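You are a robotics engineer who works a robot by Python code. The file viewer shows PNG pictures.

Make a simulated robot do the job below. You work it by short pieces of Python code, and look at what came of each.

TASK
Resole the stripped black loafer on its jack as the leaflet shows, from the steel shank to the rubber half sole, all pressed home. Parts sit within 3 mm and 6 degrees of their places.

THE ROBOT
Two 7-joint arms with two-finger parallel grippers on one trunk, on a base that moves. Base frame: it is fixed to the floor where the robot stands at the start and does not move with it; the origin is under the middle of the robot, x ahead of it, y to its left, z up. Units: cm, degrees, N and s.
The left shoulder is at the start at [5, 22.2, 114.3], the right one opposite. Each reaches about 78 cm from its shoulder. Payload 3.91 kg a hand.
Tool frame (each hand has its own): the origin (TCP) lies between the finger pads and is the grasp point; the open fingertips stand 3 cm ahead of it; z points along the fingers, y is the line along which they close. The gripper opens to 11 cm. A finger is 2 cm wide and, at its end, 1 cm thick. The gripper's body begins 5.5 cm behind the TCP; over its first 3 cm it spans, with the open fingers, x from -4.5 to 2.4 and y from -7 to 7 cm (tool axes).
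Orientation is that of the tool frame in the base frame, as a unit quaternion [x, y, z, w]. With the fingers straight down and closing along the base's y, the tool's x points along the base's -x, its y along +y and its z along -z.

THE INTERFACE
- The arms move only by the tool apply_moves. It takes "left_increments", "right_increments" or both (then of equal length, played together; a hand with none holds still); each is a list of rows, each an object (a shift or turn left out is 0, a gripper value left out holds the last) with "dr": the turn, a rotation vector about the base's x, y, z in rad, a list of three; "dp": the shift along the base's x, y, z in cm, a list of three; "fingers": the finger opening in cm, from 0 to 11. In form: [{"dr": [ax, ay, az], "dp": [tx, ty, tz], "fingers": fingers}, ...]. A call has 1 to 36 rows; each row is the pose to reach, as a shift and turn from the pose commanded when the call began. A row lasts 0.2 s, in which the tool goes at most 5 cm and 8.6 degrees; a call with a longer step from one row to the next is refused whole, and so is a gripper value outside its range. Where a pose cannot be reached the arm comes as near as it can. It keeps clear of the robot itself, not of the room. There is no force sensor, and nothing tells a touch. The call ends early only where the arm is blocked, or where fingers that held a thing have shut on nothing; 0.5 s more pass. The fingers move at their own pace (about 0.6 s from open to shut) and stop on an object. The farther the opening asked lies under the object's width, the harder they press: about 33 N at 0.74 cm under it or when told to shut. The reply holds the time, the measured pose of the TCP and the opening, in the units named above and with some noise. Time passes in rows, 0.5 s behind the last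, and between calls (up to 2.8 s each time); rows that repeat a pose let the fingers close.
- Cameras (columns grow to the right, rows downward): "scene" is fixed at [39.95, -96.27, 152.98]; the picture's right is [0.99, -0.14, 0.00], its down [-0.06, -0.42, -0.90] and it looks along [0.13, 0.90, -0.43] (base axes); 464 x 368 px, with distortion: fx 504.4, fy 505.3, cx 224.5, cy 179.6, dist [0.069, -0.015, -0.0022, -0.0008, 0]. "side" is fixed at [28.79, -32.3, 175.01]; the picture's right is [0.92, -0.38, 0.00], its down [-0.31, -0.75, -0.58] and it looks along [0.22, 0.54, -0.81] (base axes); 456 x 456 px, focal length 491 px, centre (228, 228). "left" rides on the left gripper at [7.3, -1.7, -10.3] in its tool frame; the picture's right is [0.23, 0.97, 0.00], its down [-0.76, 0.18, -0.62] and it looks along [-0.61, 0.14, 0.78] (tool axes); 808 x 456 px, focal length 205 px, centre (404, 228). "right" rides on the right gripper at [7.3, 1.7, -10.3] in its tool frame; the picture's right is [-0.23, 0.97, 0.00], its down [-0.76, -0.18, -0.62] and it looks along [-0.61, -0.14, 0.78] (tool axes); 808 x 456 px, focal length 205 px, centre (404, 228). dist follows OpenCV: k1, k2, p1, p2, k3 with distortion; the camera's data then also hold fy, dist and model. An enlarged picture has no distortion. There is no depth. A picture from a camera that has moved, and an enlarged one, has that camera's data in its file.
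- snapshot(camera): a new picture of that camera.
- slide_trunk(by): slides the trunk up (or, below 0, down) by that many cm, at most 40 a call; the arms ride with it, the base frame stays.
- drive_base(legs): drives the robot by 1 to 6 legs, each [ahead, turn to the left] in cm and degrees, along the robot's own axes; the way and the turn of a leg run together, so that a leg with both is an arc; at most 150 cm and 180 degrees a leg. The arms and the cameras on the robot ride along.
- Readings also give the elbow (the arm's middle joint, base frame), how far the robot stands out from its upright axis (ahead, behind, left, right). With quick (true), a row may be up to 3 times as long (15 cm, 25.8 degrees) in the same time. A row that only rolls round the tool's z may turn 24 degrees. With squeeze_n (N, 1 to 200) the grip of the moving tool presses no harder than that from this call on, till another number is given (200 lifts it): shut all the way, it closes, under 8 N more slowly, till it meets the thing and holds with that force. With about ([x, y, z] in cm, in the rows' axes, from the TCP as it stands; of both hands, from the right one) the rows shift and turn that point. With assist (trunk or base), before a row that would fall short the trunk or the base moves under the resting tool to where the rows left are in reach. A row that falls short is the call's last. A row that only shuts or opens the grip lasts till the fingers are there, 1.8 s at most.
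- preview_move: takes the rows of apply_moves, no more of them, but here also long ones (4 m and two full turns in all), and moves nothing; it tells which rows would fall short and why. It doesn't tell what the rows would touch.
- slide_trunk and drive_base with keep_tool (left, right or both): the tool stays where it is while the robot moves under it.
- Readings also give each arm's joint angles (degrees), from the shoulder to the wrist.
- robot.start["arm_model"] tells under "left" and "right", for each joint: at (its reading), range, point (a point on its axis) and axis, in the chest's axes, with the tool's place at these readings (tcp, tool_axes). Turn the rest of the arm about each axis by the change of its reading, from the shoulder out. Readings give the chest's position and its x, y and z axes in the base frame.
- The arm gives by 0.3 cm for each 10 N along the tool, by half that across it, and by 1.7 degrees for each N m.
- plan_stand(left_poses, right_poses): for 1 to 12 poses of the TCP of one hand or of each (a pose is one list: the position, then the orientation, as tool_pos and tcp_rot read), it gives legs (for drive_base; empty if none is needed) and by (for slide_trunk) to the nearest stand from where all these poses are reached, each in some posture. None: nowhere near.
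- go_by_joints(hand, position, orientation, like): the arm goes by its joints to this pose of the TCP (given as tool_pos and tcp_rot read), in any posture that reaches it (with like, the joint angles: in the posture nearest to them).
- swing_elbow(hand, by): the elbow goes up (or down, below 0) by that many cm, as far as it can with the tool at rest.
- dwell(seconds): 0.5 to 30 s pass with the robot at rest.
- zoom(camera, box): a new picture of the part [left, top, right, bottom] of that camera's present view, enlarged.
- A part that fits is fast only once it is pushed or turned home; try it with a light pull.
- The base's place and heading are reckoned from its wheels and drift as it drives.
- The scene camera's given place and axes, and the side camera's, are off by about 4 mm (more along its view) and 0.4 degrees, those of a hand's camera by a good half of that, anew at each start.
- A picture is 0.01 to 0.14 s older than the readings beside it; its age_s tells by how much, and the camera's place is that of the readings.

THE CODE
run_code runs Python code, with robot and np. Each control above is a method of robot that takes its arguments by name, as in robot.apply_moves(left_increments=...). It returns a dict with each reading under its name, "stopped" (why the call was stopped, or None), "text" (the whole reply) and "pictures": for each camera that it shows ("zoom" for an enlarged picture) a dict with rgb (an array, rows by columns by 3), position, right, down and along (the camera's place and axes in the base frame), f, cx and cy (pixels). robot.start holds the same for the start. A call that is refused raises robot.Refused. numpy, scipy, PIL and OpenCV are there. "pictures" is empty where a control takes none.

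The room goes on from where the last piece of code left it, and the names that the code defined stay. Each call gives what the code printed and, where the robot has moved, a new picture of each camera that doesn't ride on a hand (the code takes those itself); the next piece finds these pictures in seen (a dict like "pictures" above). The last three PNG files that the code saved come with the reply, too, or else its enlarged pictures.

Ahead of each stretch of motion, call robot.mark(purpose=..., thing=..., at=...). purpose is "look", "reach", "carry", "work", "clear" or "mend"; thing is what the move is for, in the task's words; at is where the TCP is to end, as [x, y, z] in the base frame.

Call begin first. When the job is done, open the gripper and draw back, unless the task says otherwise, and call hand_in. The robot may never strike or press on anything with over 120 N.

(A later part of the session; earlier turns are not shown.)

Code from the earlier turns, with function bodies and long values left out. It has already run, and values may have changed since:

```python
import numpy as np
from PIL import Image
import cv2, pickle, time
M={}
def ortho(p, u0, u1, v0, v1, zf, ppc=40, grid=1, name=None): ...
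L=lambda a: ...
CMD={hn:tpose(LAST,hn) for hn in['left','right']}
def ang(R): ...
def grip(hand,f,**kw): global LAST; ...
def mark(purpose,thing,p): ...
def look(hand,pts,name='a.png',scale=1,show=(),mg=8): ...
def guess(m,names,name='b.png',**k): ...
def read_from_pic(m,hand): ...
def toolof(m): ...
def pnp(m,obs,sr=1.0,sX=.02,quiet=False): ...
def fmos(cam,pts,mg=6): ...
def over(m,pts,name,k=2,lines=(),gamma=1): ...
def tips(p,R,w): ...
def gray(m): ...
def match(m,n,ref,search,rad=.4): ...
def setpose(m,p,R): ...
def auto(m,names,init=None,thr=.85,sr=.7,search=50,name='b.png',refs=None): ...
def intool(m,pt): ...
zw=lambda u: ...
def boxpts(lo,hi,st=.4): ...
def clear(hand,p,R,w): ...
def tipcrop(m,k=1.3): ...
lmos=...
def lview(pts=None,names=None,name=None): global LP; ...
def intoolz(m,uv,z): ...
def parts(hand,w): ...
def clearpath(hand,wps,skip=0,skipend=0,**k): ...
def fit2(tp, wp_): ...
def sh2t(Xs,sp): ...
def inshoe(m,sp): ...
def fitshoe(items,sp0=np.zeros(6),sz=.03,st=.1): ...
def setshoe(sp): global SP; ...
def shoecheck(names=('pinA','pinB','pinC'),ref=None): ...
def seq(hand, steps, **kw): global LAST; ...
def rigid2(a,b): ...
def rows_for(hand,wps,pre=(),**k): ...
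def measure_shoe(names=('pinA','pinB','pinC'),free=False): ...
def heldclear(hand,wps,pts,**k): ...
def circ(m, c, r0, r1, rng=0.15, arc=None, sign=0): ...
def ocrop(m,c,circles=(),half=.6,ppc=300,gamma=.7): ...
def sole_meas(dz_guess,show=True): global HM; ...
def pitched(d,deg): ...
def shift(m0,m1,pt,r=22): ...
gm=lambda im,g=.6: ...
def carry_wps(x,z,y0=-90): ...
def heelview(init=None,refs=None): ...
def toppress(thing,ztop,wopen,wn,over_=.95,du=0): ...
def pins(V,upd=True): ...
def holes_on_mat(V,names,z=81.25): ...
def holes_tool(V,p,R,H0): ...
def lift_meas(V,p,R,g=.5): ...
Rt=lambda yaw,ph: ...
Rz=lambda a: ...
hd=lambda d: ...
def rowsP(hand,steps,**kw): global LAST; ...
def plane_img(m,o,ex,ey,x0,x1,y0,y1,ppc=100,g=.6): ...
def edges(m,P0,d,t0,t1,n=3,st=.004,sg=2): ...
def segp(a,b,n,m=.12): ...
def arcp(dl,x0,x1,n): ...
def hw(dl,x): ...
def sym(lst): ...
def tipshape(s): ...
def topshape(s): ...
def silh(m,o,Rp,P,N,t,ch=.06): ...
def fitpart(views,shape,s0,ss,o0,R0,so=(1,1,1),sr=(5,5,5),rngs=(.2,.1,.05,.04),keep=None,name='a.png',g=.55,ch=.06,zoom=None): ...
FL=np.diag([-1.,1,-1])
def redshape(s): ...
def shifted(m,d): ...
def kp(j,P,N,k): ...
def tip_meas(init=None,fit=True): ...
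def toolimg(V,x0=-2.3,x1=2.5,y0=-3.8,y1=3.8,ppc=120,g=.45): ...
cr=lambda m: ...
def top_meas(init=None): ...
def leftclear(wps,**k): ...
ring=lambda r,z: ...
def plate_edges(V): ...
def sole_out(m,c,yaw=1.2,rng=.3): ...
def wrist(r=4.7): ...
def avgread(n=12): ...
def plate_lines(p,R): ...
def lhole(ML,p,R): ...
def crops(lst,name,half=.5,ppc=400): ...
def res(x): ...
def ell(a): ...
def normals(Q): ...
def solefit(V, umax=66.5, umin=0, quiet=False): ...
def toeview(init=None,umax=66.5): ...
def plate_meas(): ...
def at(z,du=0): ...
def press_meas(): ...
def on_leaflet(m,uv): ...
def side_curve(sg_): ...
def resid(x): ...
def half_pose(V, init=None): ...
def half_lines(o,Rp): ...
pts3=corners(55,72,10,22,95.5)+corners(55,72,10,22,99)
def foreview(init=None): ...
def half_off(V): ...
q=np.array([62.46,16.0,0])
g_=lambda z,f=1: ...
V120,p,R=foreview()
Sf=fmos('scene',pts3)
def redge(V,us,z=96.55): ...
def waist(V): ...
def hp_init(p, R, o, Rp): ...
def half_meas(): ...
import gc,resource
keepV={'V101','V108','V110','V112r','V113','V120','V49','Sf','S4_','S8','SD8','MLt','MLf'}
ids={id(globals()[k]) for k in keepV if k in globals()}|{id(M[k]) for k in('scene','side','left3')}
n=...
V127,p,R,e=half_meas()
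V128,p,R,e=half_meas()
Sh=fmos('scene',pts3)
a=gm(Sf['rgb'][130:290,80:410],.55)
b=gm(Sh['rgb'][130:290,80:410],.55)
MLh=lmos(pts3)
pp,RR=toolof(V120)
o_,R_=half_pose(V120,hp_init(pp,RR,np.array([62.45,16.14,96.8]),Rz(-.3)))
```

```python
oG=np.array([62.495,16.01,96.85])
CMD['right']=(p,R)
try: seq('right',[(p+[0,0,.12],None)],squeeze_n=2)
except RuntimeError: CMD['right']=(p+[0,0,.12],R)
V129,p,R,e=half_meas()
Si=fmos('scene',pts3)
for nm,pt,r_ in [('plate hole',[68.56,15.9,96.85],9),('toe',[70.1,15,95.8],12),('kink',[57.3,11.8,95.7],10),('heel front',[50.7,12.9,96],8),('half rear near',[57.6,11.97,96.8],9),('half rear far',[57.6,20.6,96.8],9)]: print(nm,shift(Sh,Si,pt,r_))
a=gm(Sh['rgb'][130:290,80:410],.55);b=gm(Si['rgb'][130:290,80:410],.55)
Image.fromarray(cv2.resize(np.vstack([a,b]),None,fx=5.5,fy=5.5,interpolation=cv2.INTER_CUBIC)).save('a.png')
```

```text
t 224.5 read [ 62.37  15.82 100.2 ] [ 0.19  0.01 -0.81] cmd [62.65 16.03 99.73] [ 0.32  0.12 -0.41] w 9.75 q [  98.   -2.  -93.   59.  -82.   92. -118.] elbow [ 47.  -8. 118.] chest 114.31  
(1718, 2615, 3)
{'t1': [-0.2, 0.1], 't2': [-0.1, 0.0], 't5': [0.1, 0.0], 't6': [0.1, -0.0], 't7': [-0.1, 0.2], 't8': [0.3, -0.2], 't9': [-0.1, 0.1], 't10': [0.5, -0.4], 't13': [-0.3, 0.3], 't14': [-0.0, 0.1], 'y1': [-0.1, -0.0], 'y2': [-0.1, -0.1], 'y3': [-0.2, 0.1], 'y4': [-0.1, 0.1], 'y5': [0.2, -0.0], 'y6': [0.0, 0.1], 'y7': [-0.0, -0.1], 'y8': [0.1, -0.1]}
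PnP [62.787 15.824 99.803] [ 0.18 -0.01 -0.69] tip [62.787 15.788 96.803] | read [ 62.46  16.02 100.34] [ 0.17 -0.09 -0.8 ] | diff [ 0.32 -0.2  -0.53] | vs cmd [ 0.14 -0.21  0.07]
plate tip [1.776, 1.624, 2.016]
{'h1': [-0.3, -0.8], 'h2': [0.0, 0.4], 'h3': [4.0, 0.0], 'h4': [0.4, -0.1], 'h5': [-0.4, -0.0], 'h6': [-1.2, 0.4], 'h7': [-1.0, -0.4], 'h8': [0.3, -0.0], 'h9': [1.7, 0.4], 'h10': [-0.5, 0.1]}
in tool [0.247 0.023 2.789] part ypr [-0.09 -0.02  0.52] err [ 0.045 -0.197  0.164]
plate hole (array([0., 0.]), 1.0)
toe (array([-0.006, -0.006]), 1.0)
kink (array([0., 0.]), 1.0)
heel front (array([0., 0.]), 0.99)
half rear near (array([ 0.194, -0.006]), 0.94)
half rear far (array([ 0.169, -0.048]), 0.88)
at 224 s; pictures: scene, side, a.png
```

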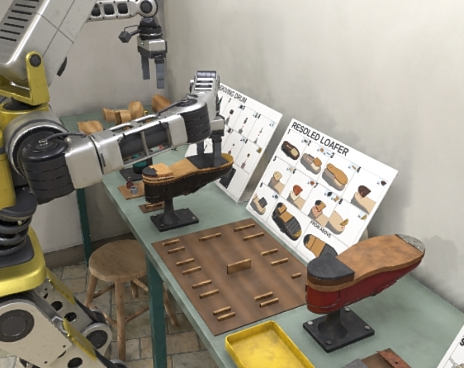

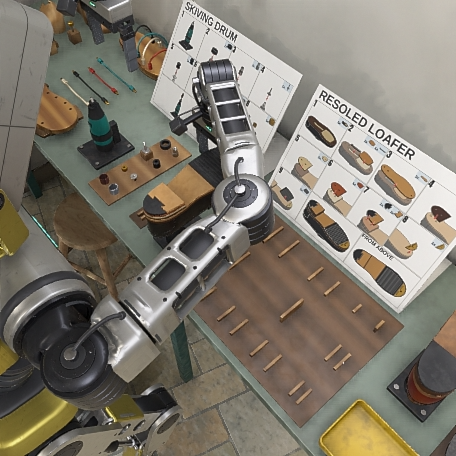

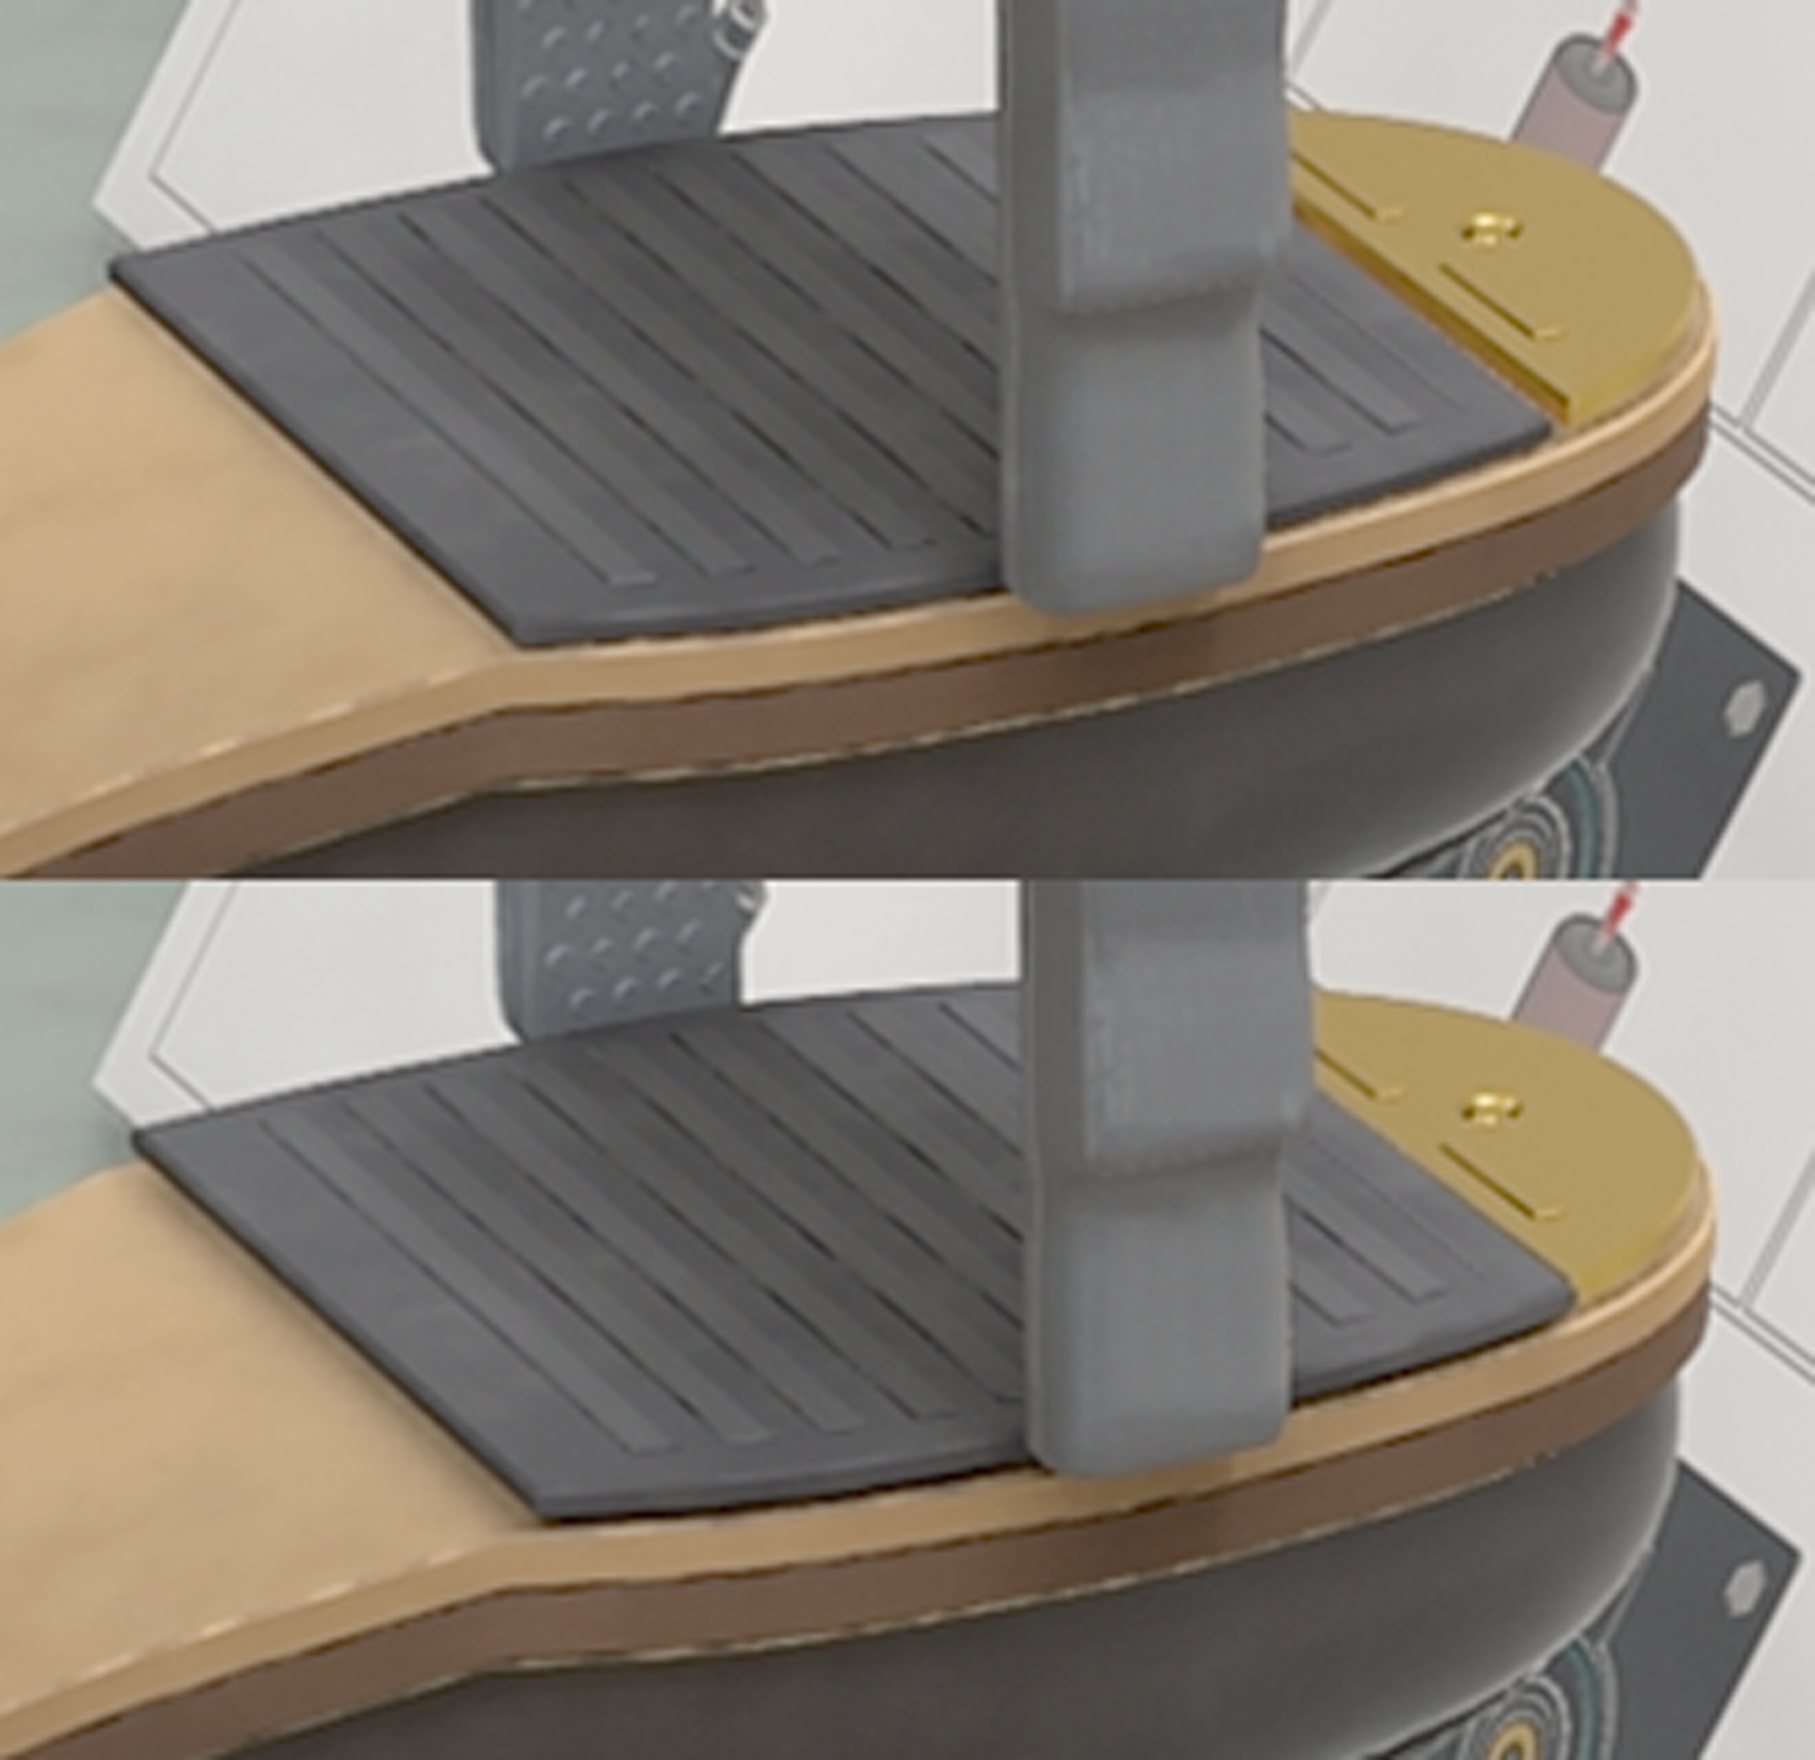

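```python
import inspect
print(p, ang(R) if 'ang' in globals() else None)
print(CMD['right'][0])
print(oG, q)
```

```text
[62.78690107 15.82430124 99.80307933] [ 0.18 -0.01 -0.69]
[62.64706718 16.03393203 99.73251529]
[62.495 16.01  96.85 ] [62.46 16.    0.  ]
at 224 s; pictures: none, as the robot has not moved
```

```python
V130,p,R,e=half_meas()
print(p,ang(R))
r1=robot.snapshot(camera='side'); r2=robot.snapshot(camera='right'); r3=robot.snapshot(camera='left')
from PIL import Image
Image.fromarray(r1['pictures']['side']['rgb']).resize((912,912)).save('s1.png')
Image.fromarray(r2['pictures']['right']['rgb']).resize((1616,912)).save('s2.png')
Image.fromarray(r3['pictures']['left']['rgb']).resize((1616,912)).save('s3.png')
```

```text
(1718, 2615, 3)
{'t1': [-0.2, 0.1], 't2': [-0.1, 0.0], 't5': [0.1, 0.0], 't6': [0.1, -0.0], 't7': [-0.1, 0.2], 't8': [0.4, -0.3], 't9': [-0.1, 0.1], 't10': [0.5, -0.4], 't13': [-0.3, 0.3], 't14': [-0.0, 0.1], 'y1': [-0.1, -0.0], 'y2': [-0.1, -0.0], 'y3': [-0.2, 0.1], 'y4': [-0.1, 0.1], 'y5': [0.2, -0.0], 'y6': [0.0, 0.1], 'y7': [0.0, -0.1], 'y8': [0.1, -0.1]}
PnP [62.787 15.825 99.803] [ 0.18 -0.01 -0.69] tip [62.787 15.789 96.803] | read [ 62.46  16.02 100.34] [ 0.17 -0.09 -0.8 ] | diff [ 0.32 -0.2  -0.53] | vs cmd [ 0.14 -0.21  0.07]
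plate tip [2.088, 2.088, 1.832]
{'h1': [-0.3, -0.8], 'h2': [0.0, 0.4], 'h3': [4.3, 0.1], 'h4': [0.4, -0.1], 'h5': [-0.4, -0.1], 'h6': [-1.2, 0.3], 'h7': [-1.0, -0.4], 'h8': [0.3, -0.1], 'h9': [2.4, 0.3], 'h10': [-0.5, 0.3]}
in tool [0.247 0.023 2.788] part ypr [-0.07 -0.    0.58] err [ 0.045 -0.197  0.164]
[62.7871138  15.82480623 99.80297377] [ 0.18 -0.01 -0.69]
at 224 s; pictures: s1.png, s2.png, s3.png
```

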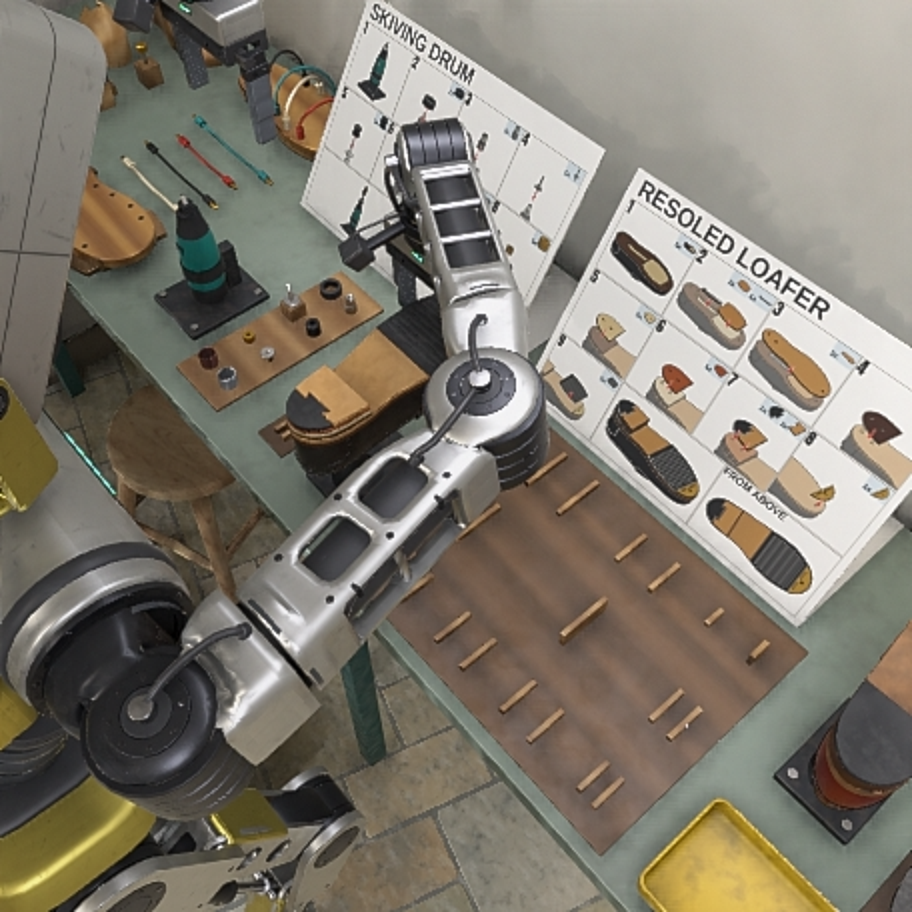

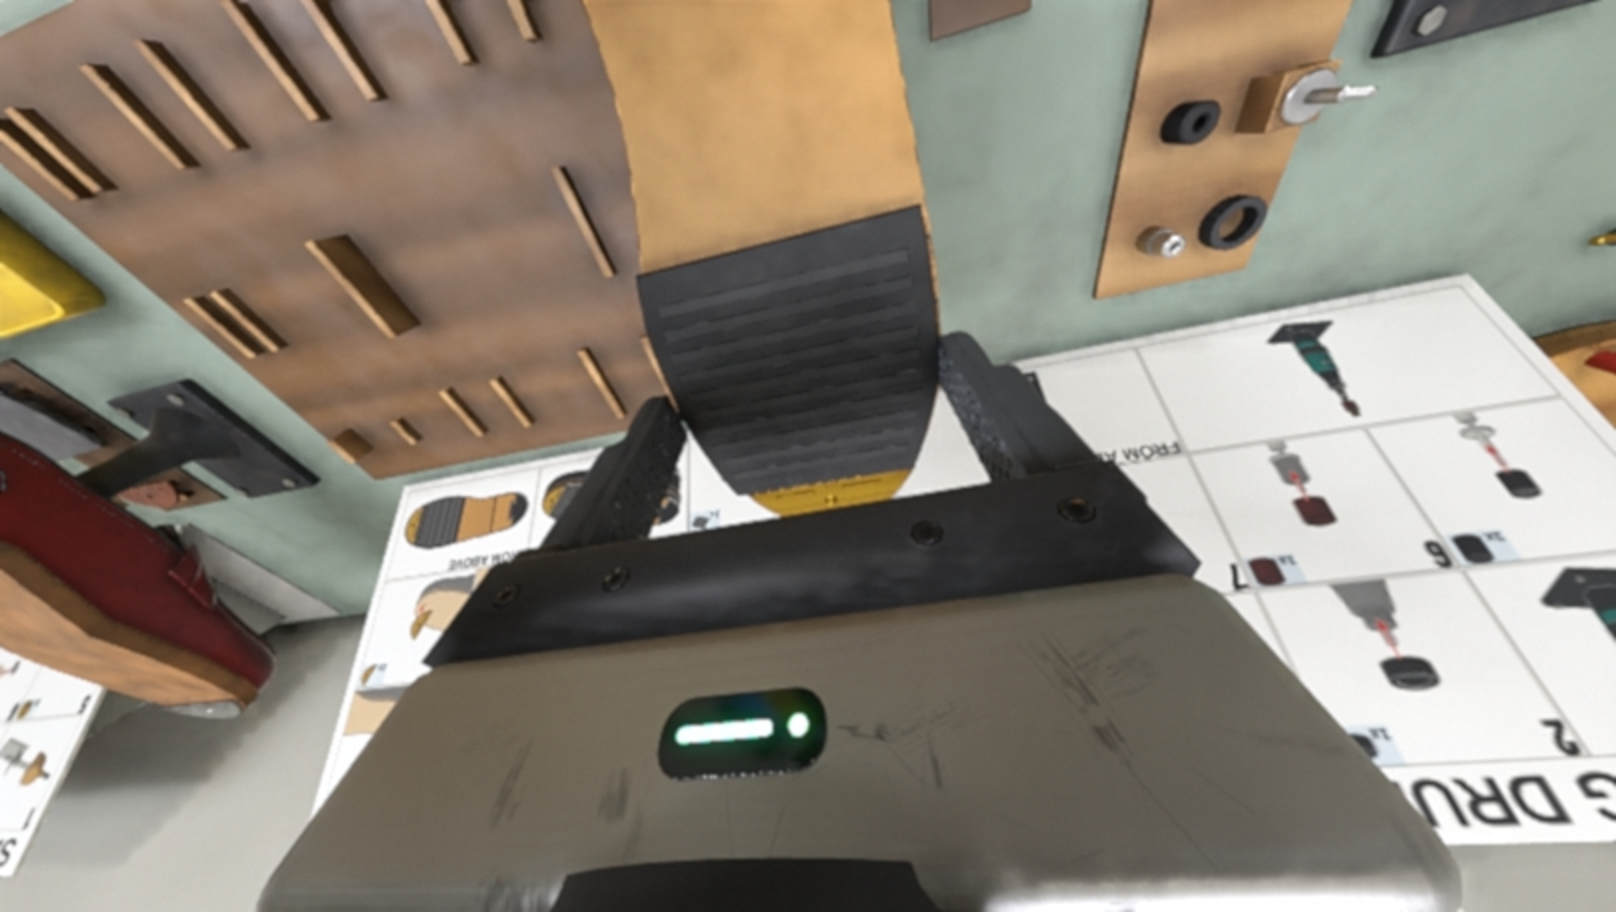

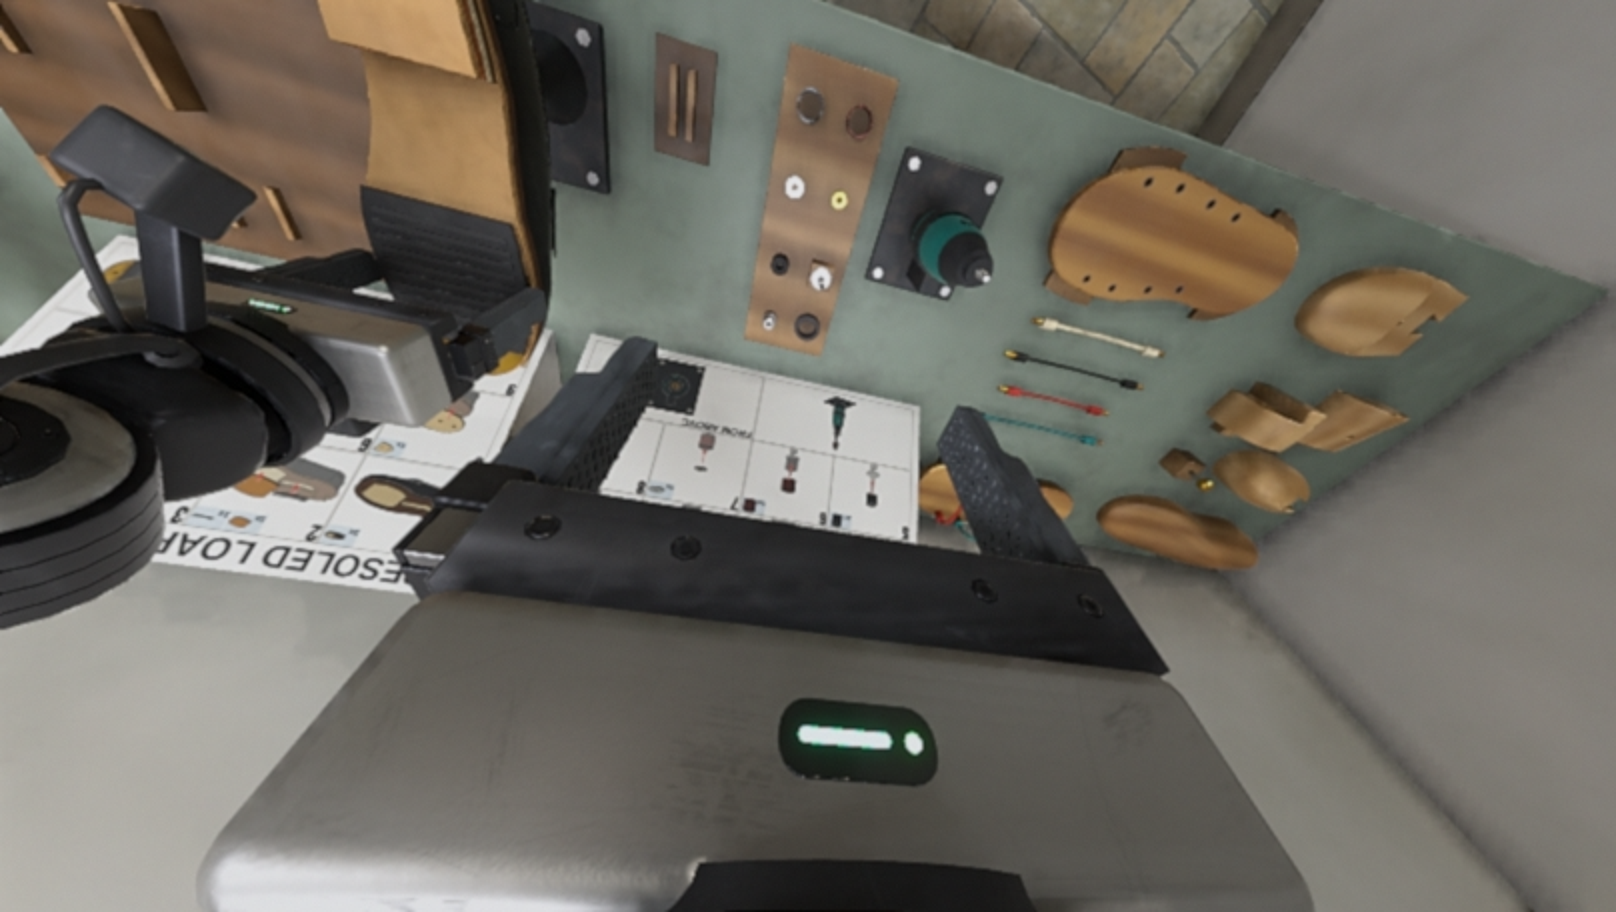

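```python
z1=robot.zoom(camera='side',box=[262,160,322,220]);z2=robot.zoom(camera='side',box=[295,190,415,310]);z3=robot.zoom(camera='side',box=[350,195,450,275])
for i,z in enumerate([z1,z2,z3]):
    im=z['pictures']['zoom']['rgb'];print(im.shape)
    Image.fromarray(im).resize((im.shape[1]*2,im.shape[0]*2),Image.LANCZOS).save(f'z{i}.png')
```

```text
(456, 456, 3)
(456, 456, 3)
(456, 456, 3)
at 224 s; pictures: z0.png, z1.png, z2.png
```

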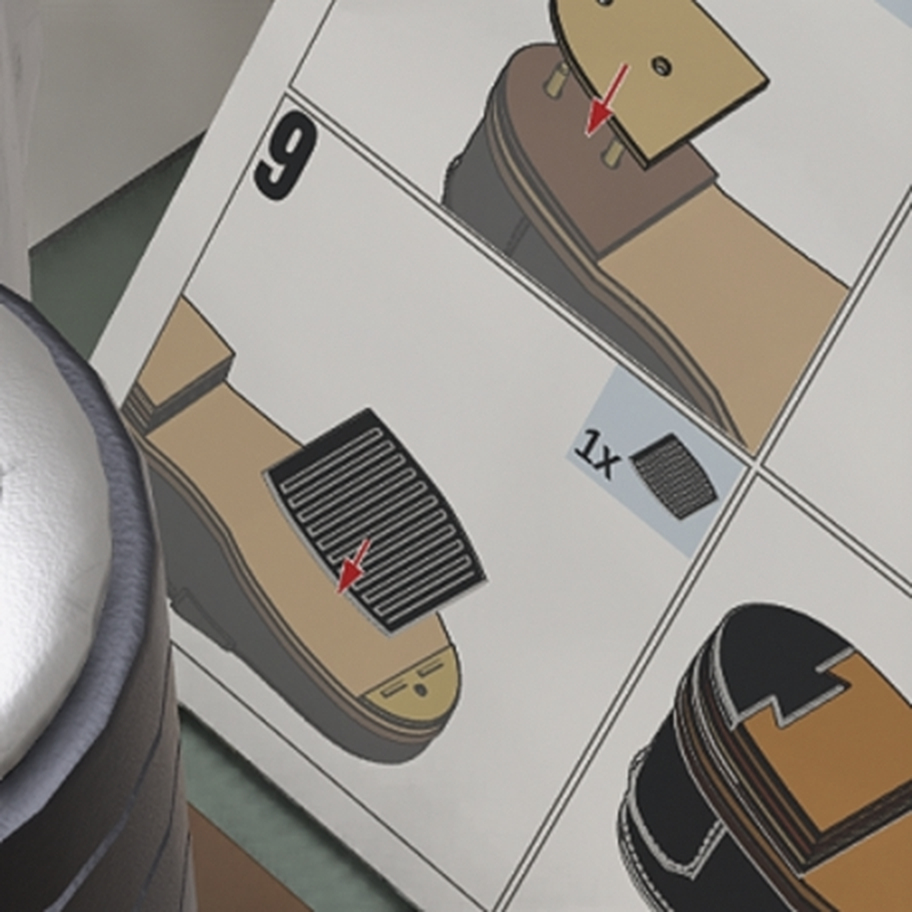

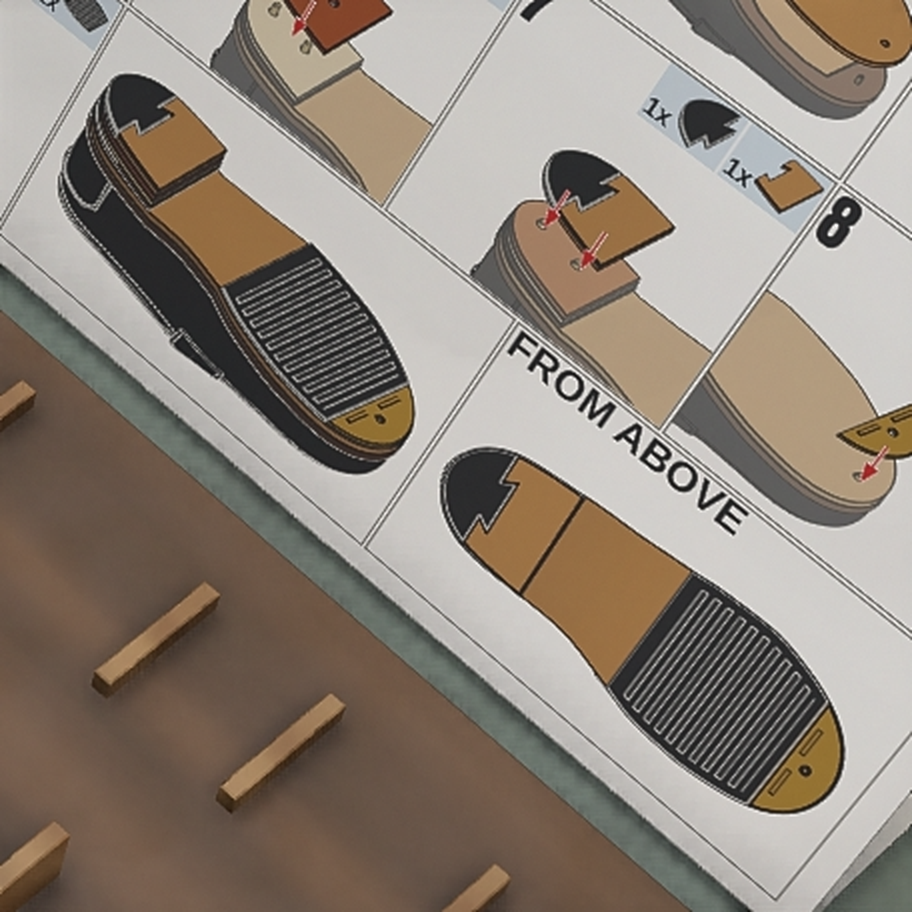

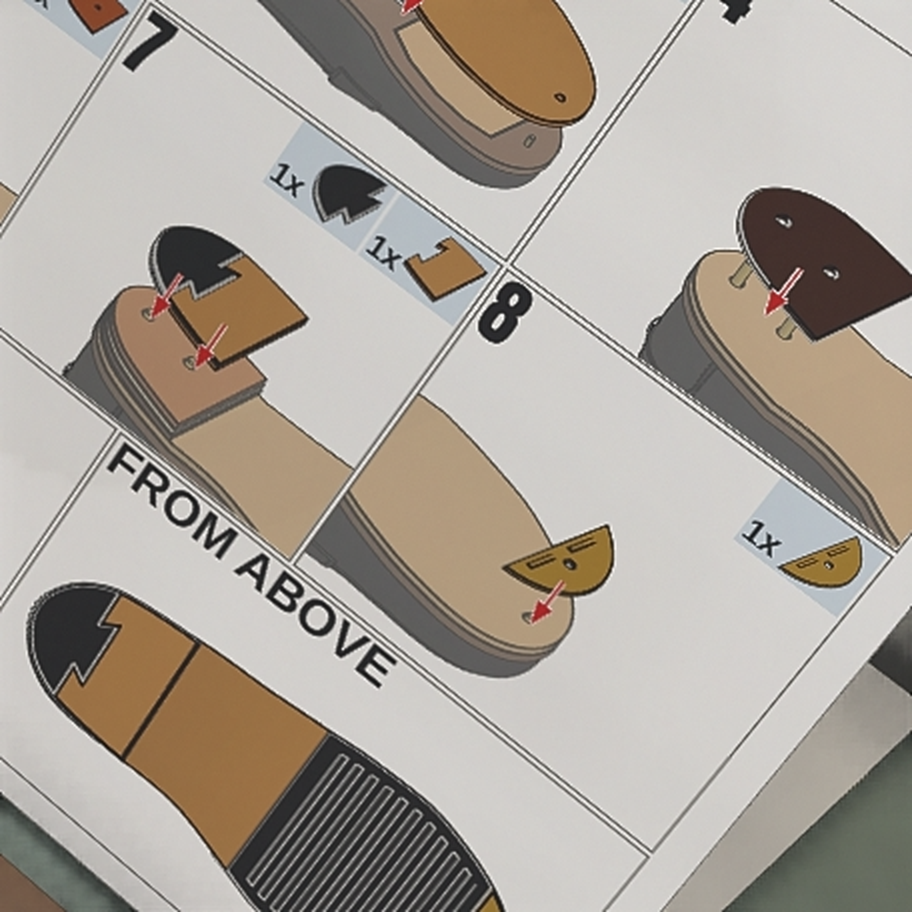

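```python
CMD['right']=(p,R)
tg=p+np.array([0.02,0.085,-0.125])
mark('mend','rubber half sole',p-e)
seq('right',[(tg,None)])
del V130
V131,p,R,e=half_meas()
```

```text
t 225.0 read [ 62.36  16.05 100.27] [ 0.3  -0.08 -0.94] cmd [62.81 15.91 99.68] [ 0.18 -0.01 -0.69] w 9.75 q [  98.   -2.  -93.   58.  -82.   92. -118.] elbow [ 47.  -8. 118.] chest 114.3  
(1715, 2608, 3)
{'t1': [-0.2, 0.2], 't2': [-0.0, 0.0], 't5': [0.2, -0.1], 't6': [0.1, -0.3], 't7': [-0.1, -0.1], 't8': [0.4, -0.1], 't9': [-0.1, 0.1], 't10': [0.5, -0.3], 't13': [-0.6, 0.8], 't14': [0.0, 0.0], 'y1': [-0.1, 0.0], 'y2': [-0.2, 0.0], 'y3': [-0.1, 0.1], 'y4': [-0.0, -0.0], 'y5': [0.2, -0.0], 'y6': [0.0, 0.1], 'y7': [0.1, -0.2], 'y8': [0.0, -0.0]}
PnP [62.769 15.968 99.712] [ 0.19 -0.06 -0.64] tip [62.772 15.934 96.712] | read [ 62.37  16.14 100.14] [ 0.23 -0.09 -0.74] | diff [ 0.4  -0.17 -0.43] | vs cmd [-0.04  0.06  0.03]
plate tip [1.64, 1.724, 1.532]
{'h1': [-0.5, -0.7], 'h2': [0.4, 0.3], 'h3': [4.0, 0.1], 'h4': [0.4, -0.1], 'h5': [-0.3, 0.2], 'h6': [-1.1, 0.2], 'h7': [-0.7, -0.6], 'h8': [0.1, -0.1], 'h9': [0.7, 0.6], 'h10': [-0.4, 0.1]}
in tool [0.242 0.017 2.788] part ypr [ 0.04 -0.65  0.7 ] err [ 0.035 -0.058  0.073]
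at 225 s; pictures: scene, side, 2968_zoom.png, 2969_zoom.png, 2970_zoom.png
```

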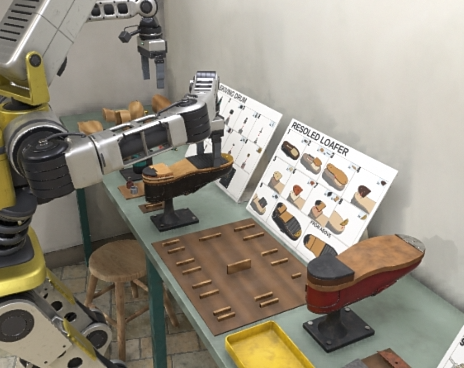

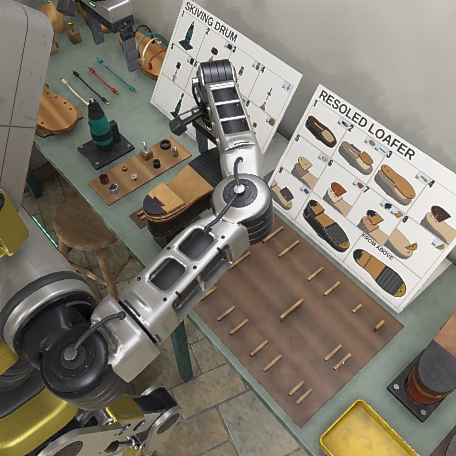

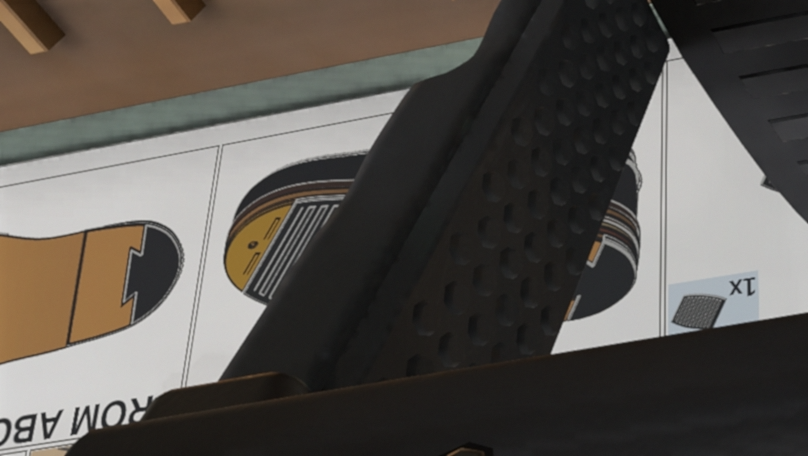

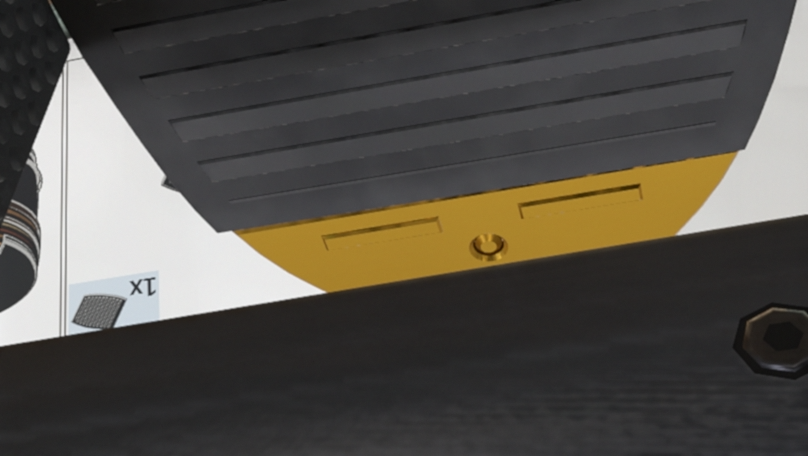

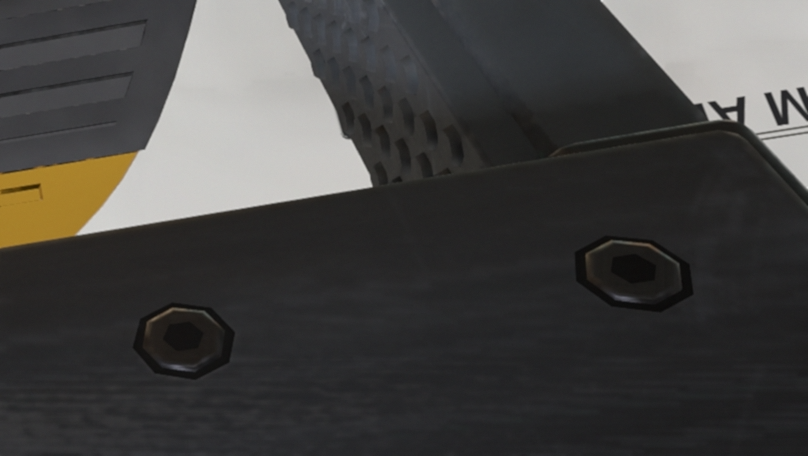

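```python
print(half_off(V131))
```

```text
left/right offsets [[-0.138, -0.13, -0.122, -0.118, -0.114], [-0.126, -0.15, -0.162, -0.166, -0.174]] plate hole [68.641 15.721 96.85 ] rear [57.648, 57.668]
None
at 225 s; pictures: none, as the robot has not moved
```

```python
pj=np.array([[57,11,96],[71,11,96],[71,21,97.5],[57,21,97.5]])
ms=fmos('scene',pj);print(ms['rgb'].shape)
k=max(1,int(1900/ms['rgb'].shape[1]))
over(ms,[],'a.png',k,gamma=.6)
im=ortho(V131,64,70,11,21,96.87,ppc=150,grid=0);Image.fromarray(gm(im,.7) if 'gm' in globals() else im).save('b.png')
```

```text
(374, 465, 3)
at 225 s; pictures: a.png, b.png
```

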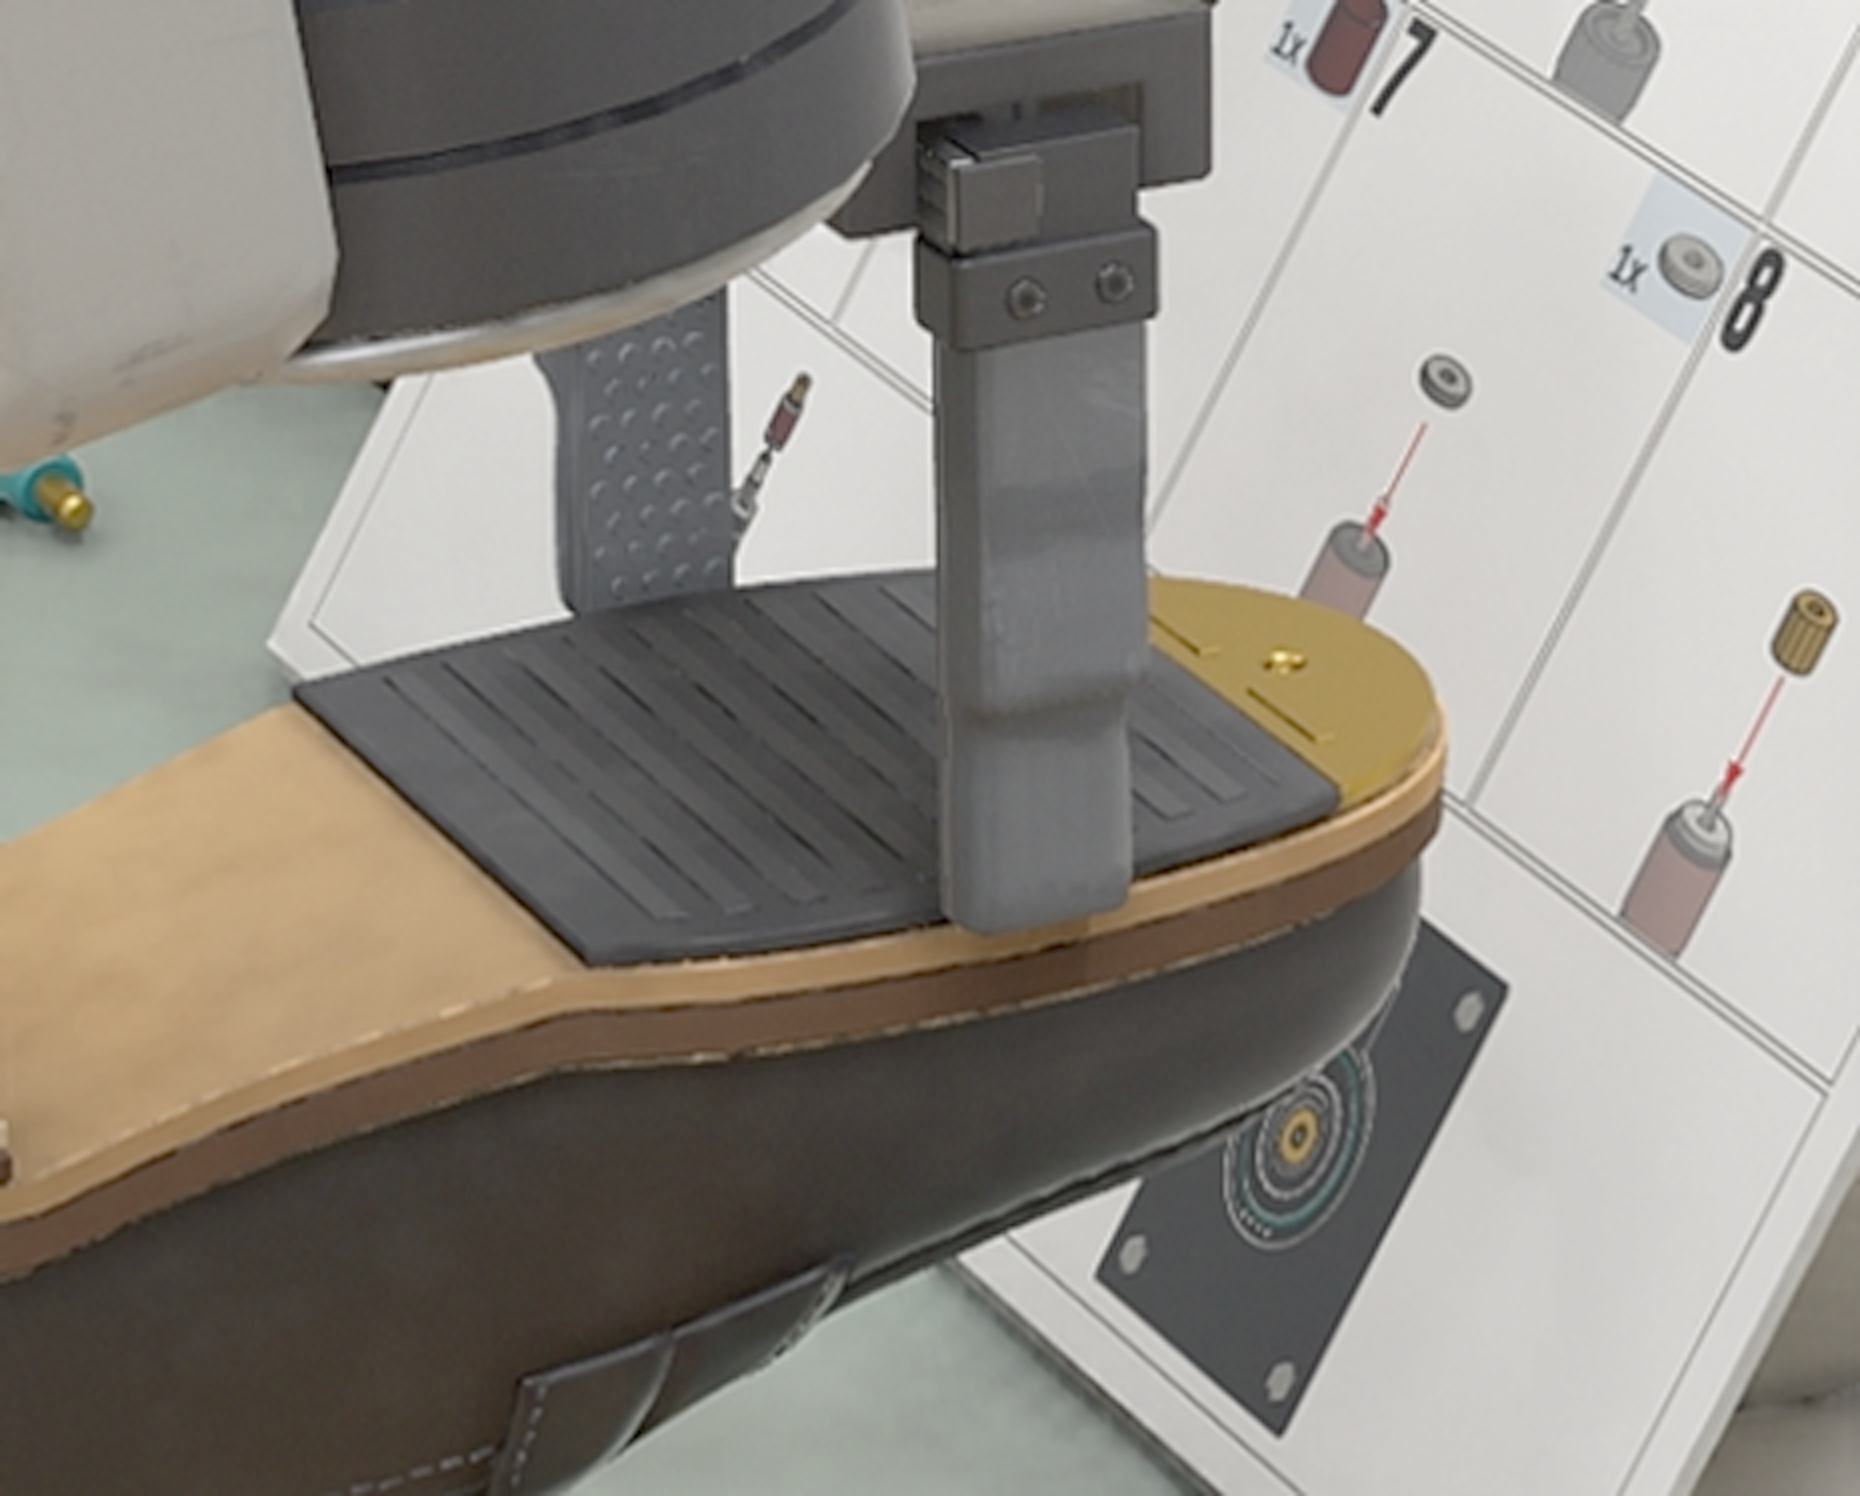

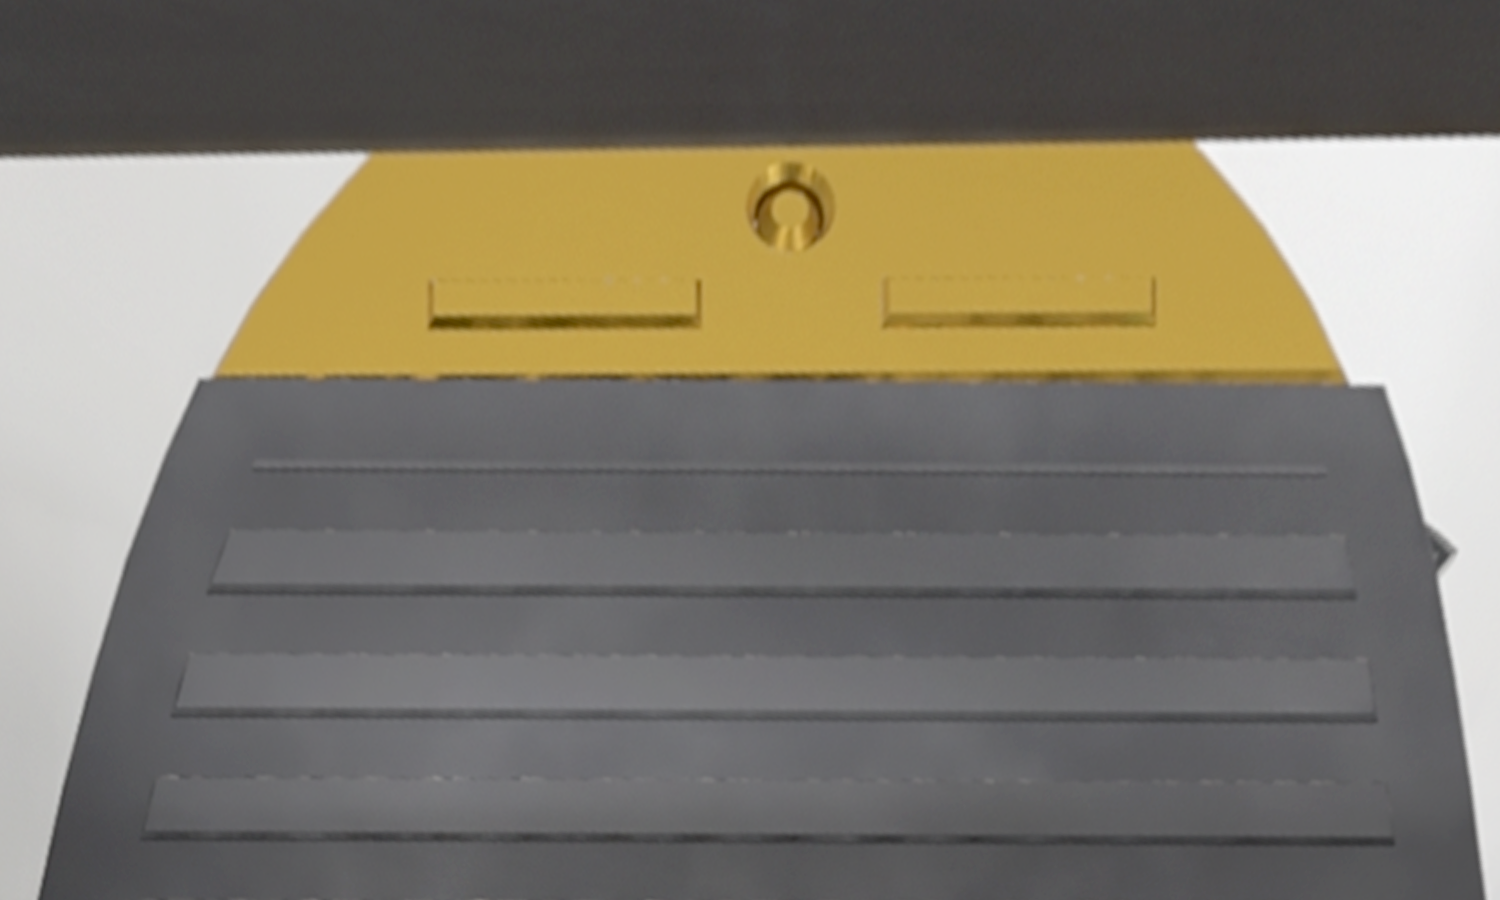

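```python
CMD['right']=(p,R)
tg=p+np.array([-0.01,0.04,-0.075])
mark('mend','rubber half sole',tg)
rowsP('right',[(tg,Rz(.2)@R,None)])
del V131
V132,p,R,e=half_meas();half_off(V132)
im=ortho(V132,56.5,70,10.5,21.5,96.85,ppc=110,grid=0);Image.fromarray(gm(im,.7)).save('b.png')
```

```text
t 225.5 read [ 62.36  16.05 100.22] [ 0.3  -0.23 -0.73] cmd [62.76 16.01 99.64] [ 0.39 -0.07 -0.64] w 9.75 q [  98.   -2.  -93.   58.  -82.   92. -118.] elbow [ 47.  -8. 118.] chest 114.31  
(1717, 2621, 3)
{'t1': [-0.2, 0.1], 't2': [-0.1, 0.1], 't5': [0.1, -0.0], 't6': [0.3, -0.3], 't7': [-0.0, -0.1], 't8': [0.3, -0.2], 't9': [-0.1, 0.1], 't10': [0.3, -0.2], 't13': [-0.6, 0.8], 't14': [0.0, 0.0], 'y1': [-0.2, 0.0], 'y2': [-0.1, 0.1], 'y3': [-0.1, 0.1], 'y4': [-0.1, 0.0], 'y5': [0.3, -0.0], 'y6': [-0.0, 0.0], 'y7': [0.2, -0.3], 'y8': [0.2, -0.1]}
PnP [62.785 16.003 99.656] [ 0.21 -0.04 -0.65] tip [62.787 15.969 96.656] | read [ 62.36  16.14 100.09] [ 0.24 -0.11 -0.66] | diff [ 0.43 -0.14 -0.44] | vs cmd [ 0.03 -0.    0.02]
plate tip [2.0, 1.78, 1.956]
{'h1': [-0.2, -0.7], 'h2': [0.4, 0.3], 'h3': [4.2, -0.1], 'h4': [0.4, -0.2], 'h5': [-0.3, 0.1], 'h6': [-1.1, 0.2], 'h7': [-1.4, -0.3], 'h8': [0.2, -0.2], 'h9': [0.7, 0.6], 'h10': [-0.4, 0.2]}
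in tool [0.239 0.018 2.788] part ypr [ 0.02 -0.07  0.64] err [ 0.054 -0.021  0.018]
left/right offsets [[-0.106, -0.102, -0.094, -0.098, -0.09], [-0.086, -0.106, -0.126, -0.11, -0.11]] plate hole [68.638 15.724 96.85 ] rear [57.664, 57.68]
at 225 s; pictures: scene, side, b.png
```

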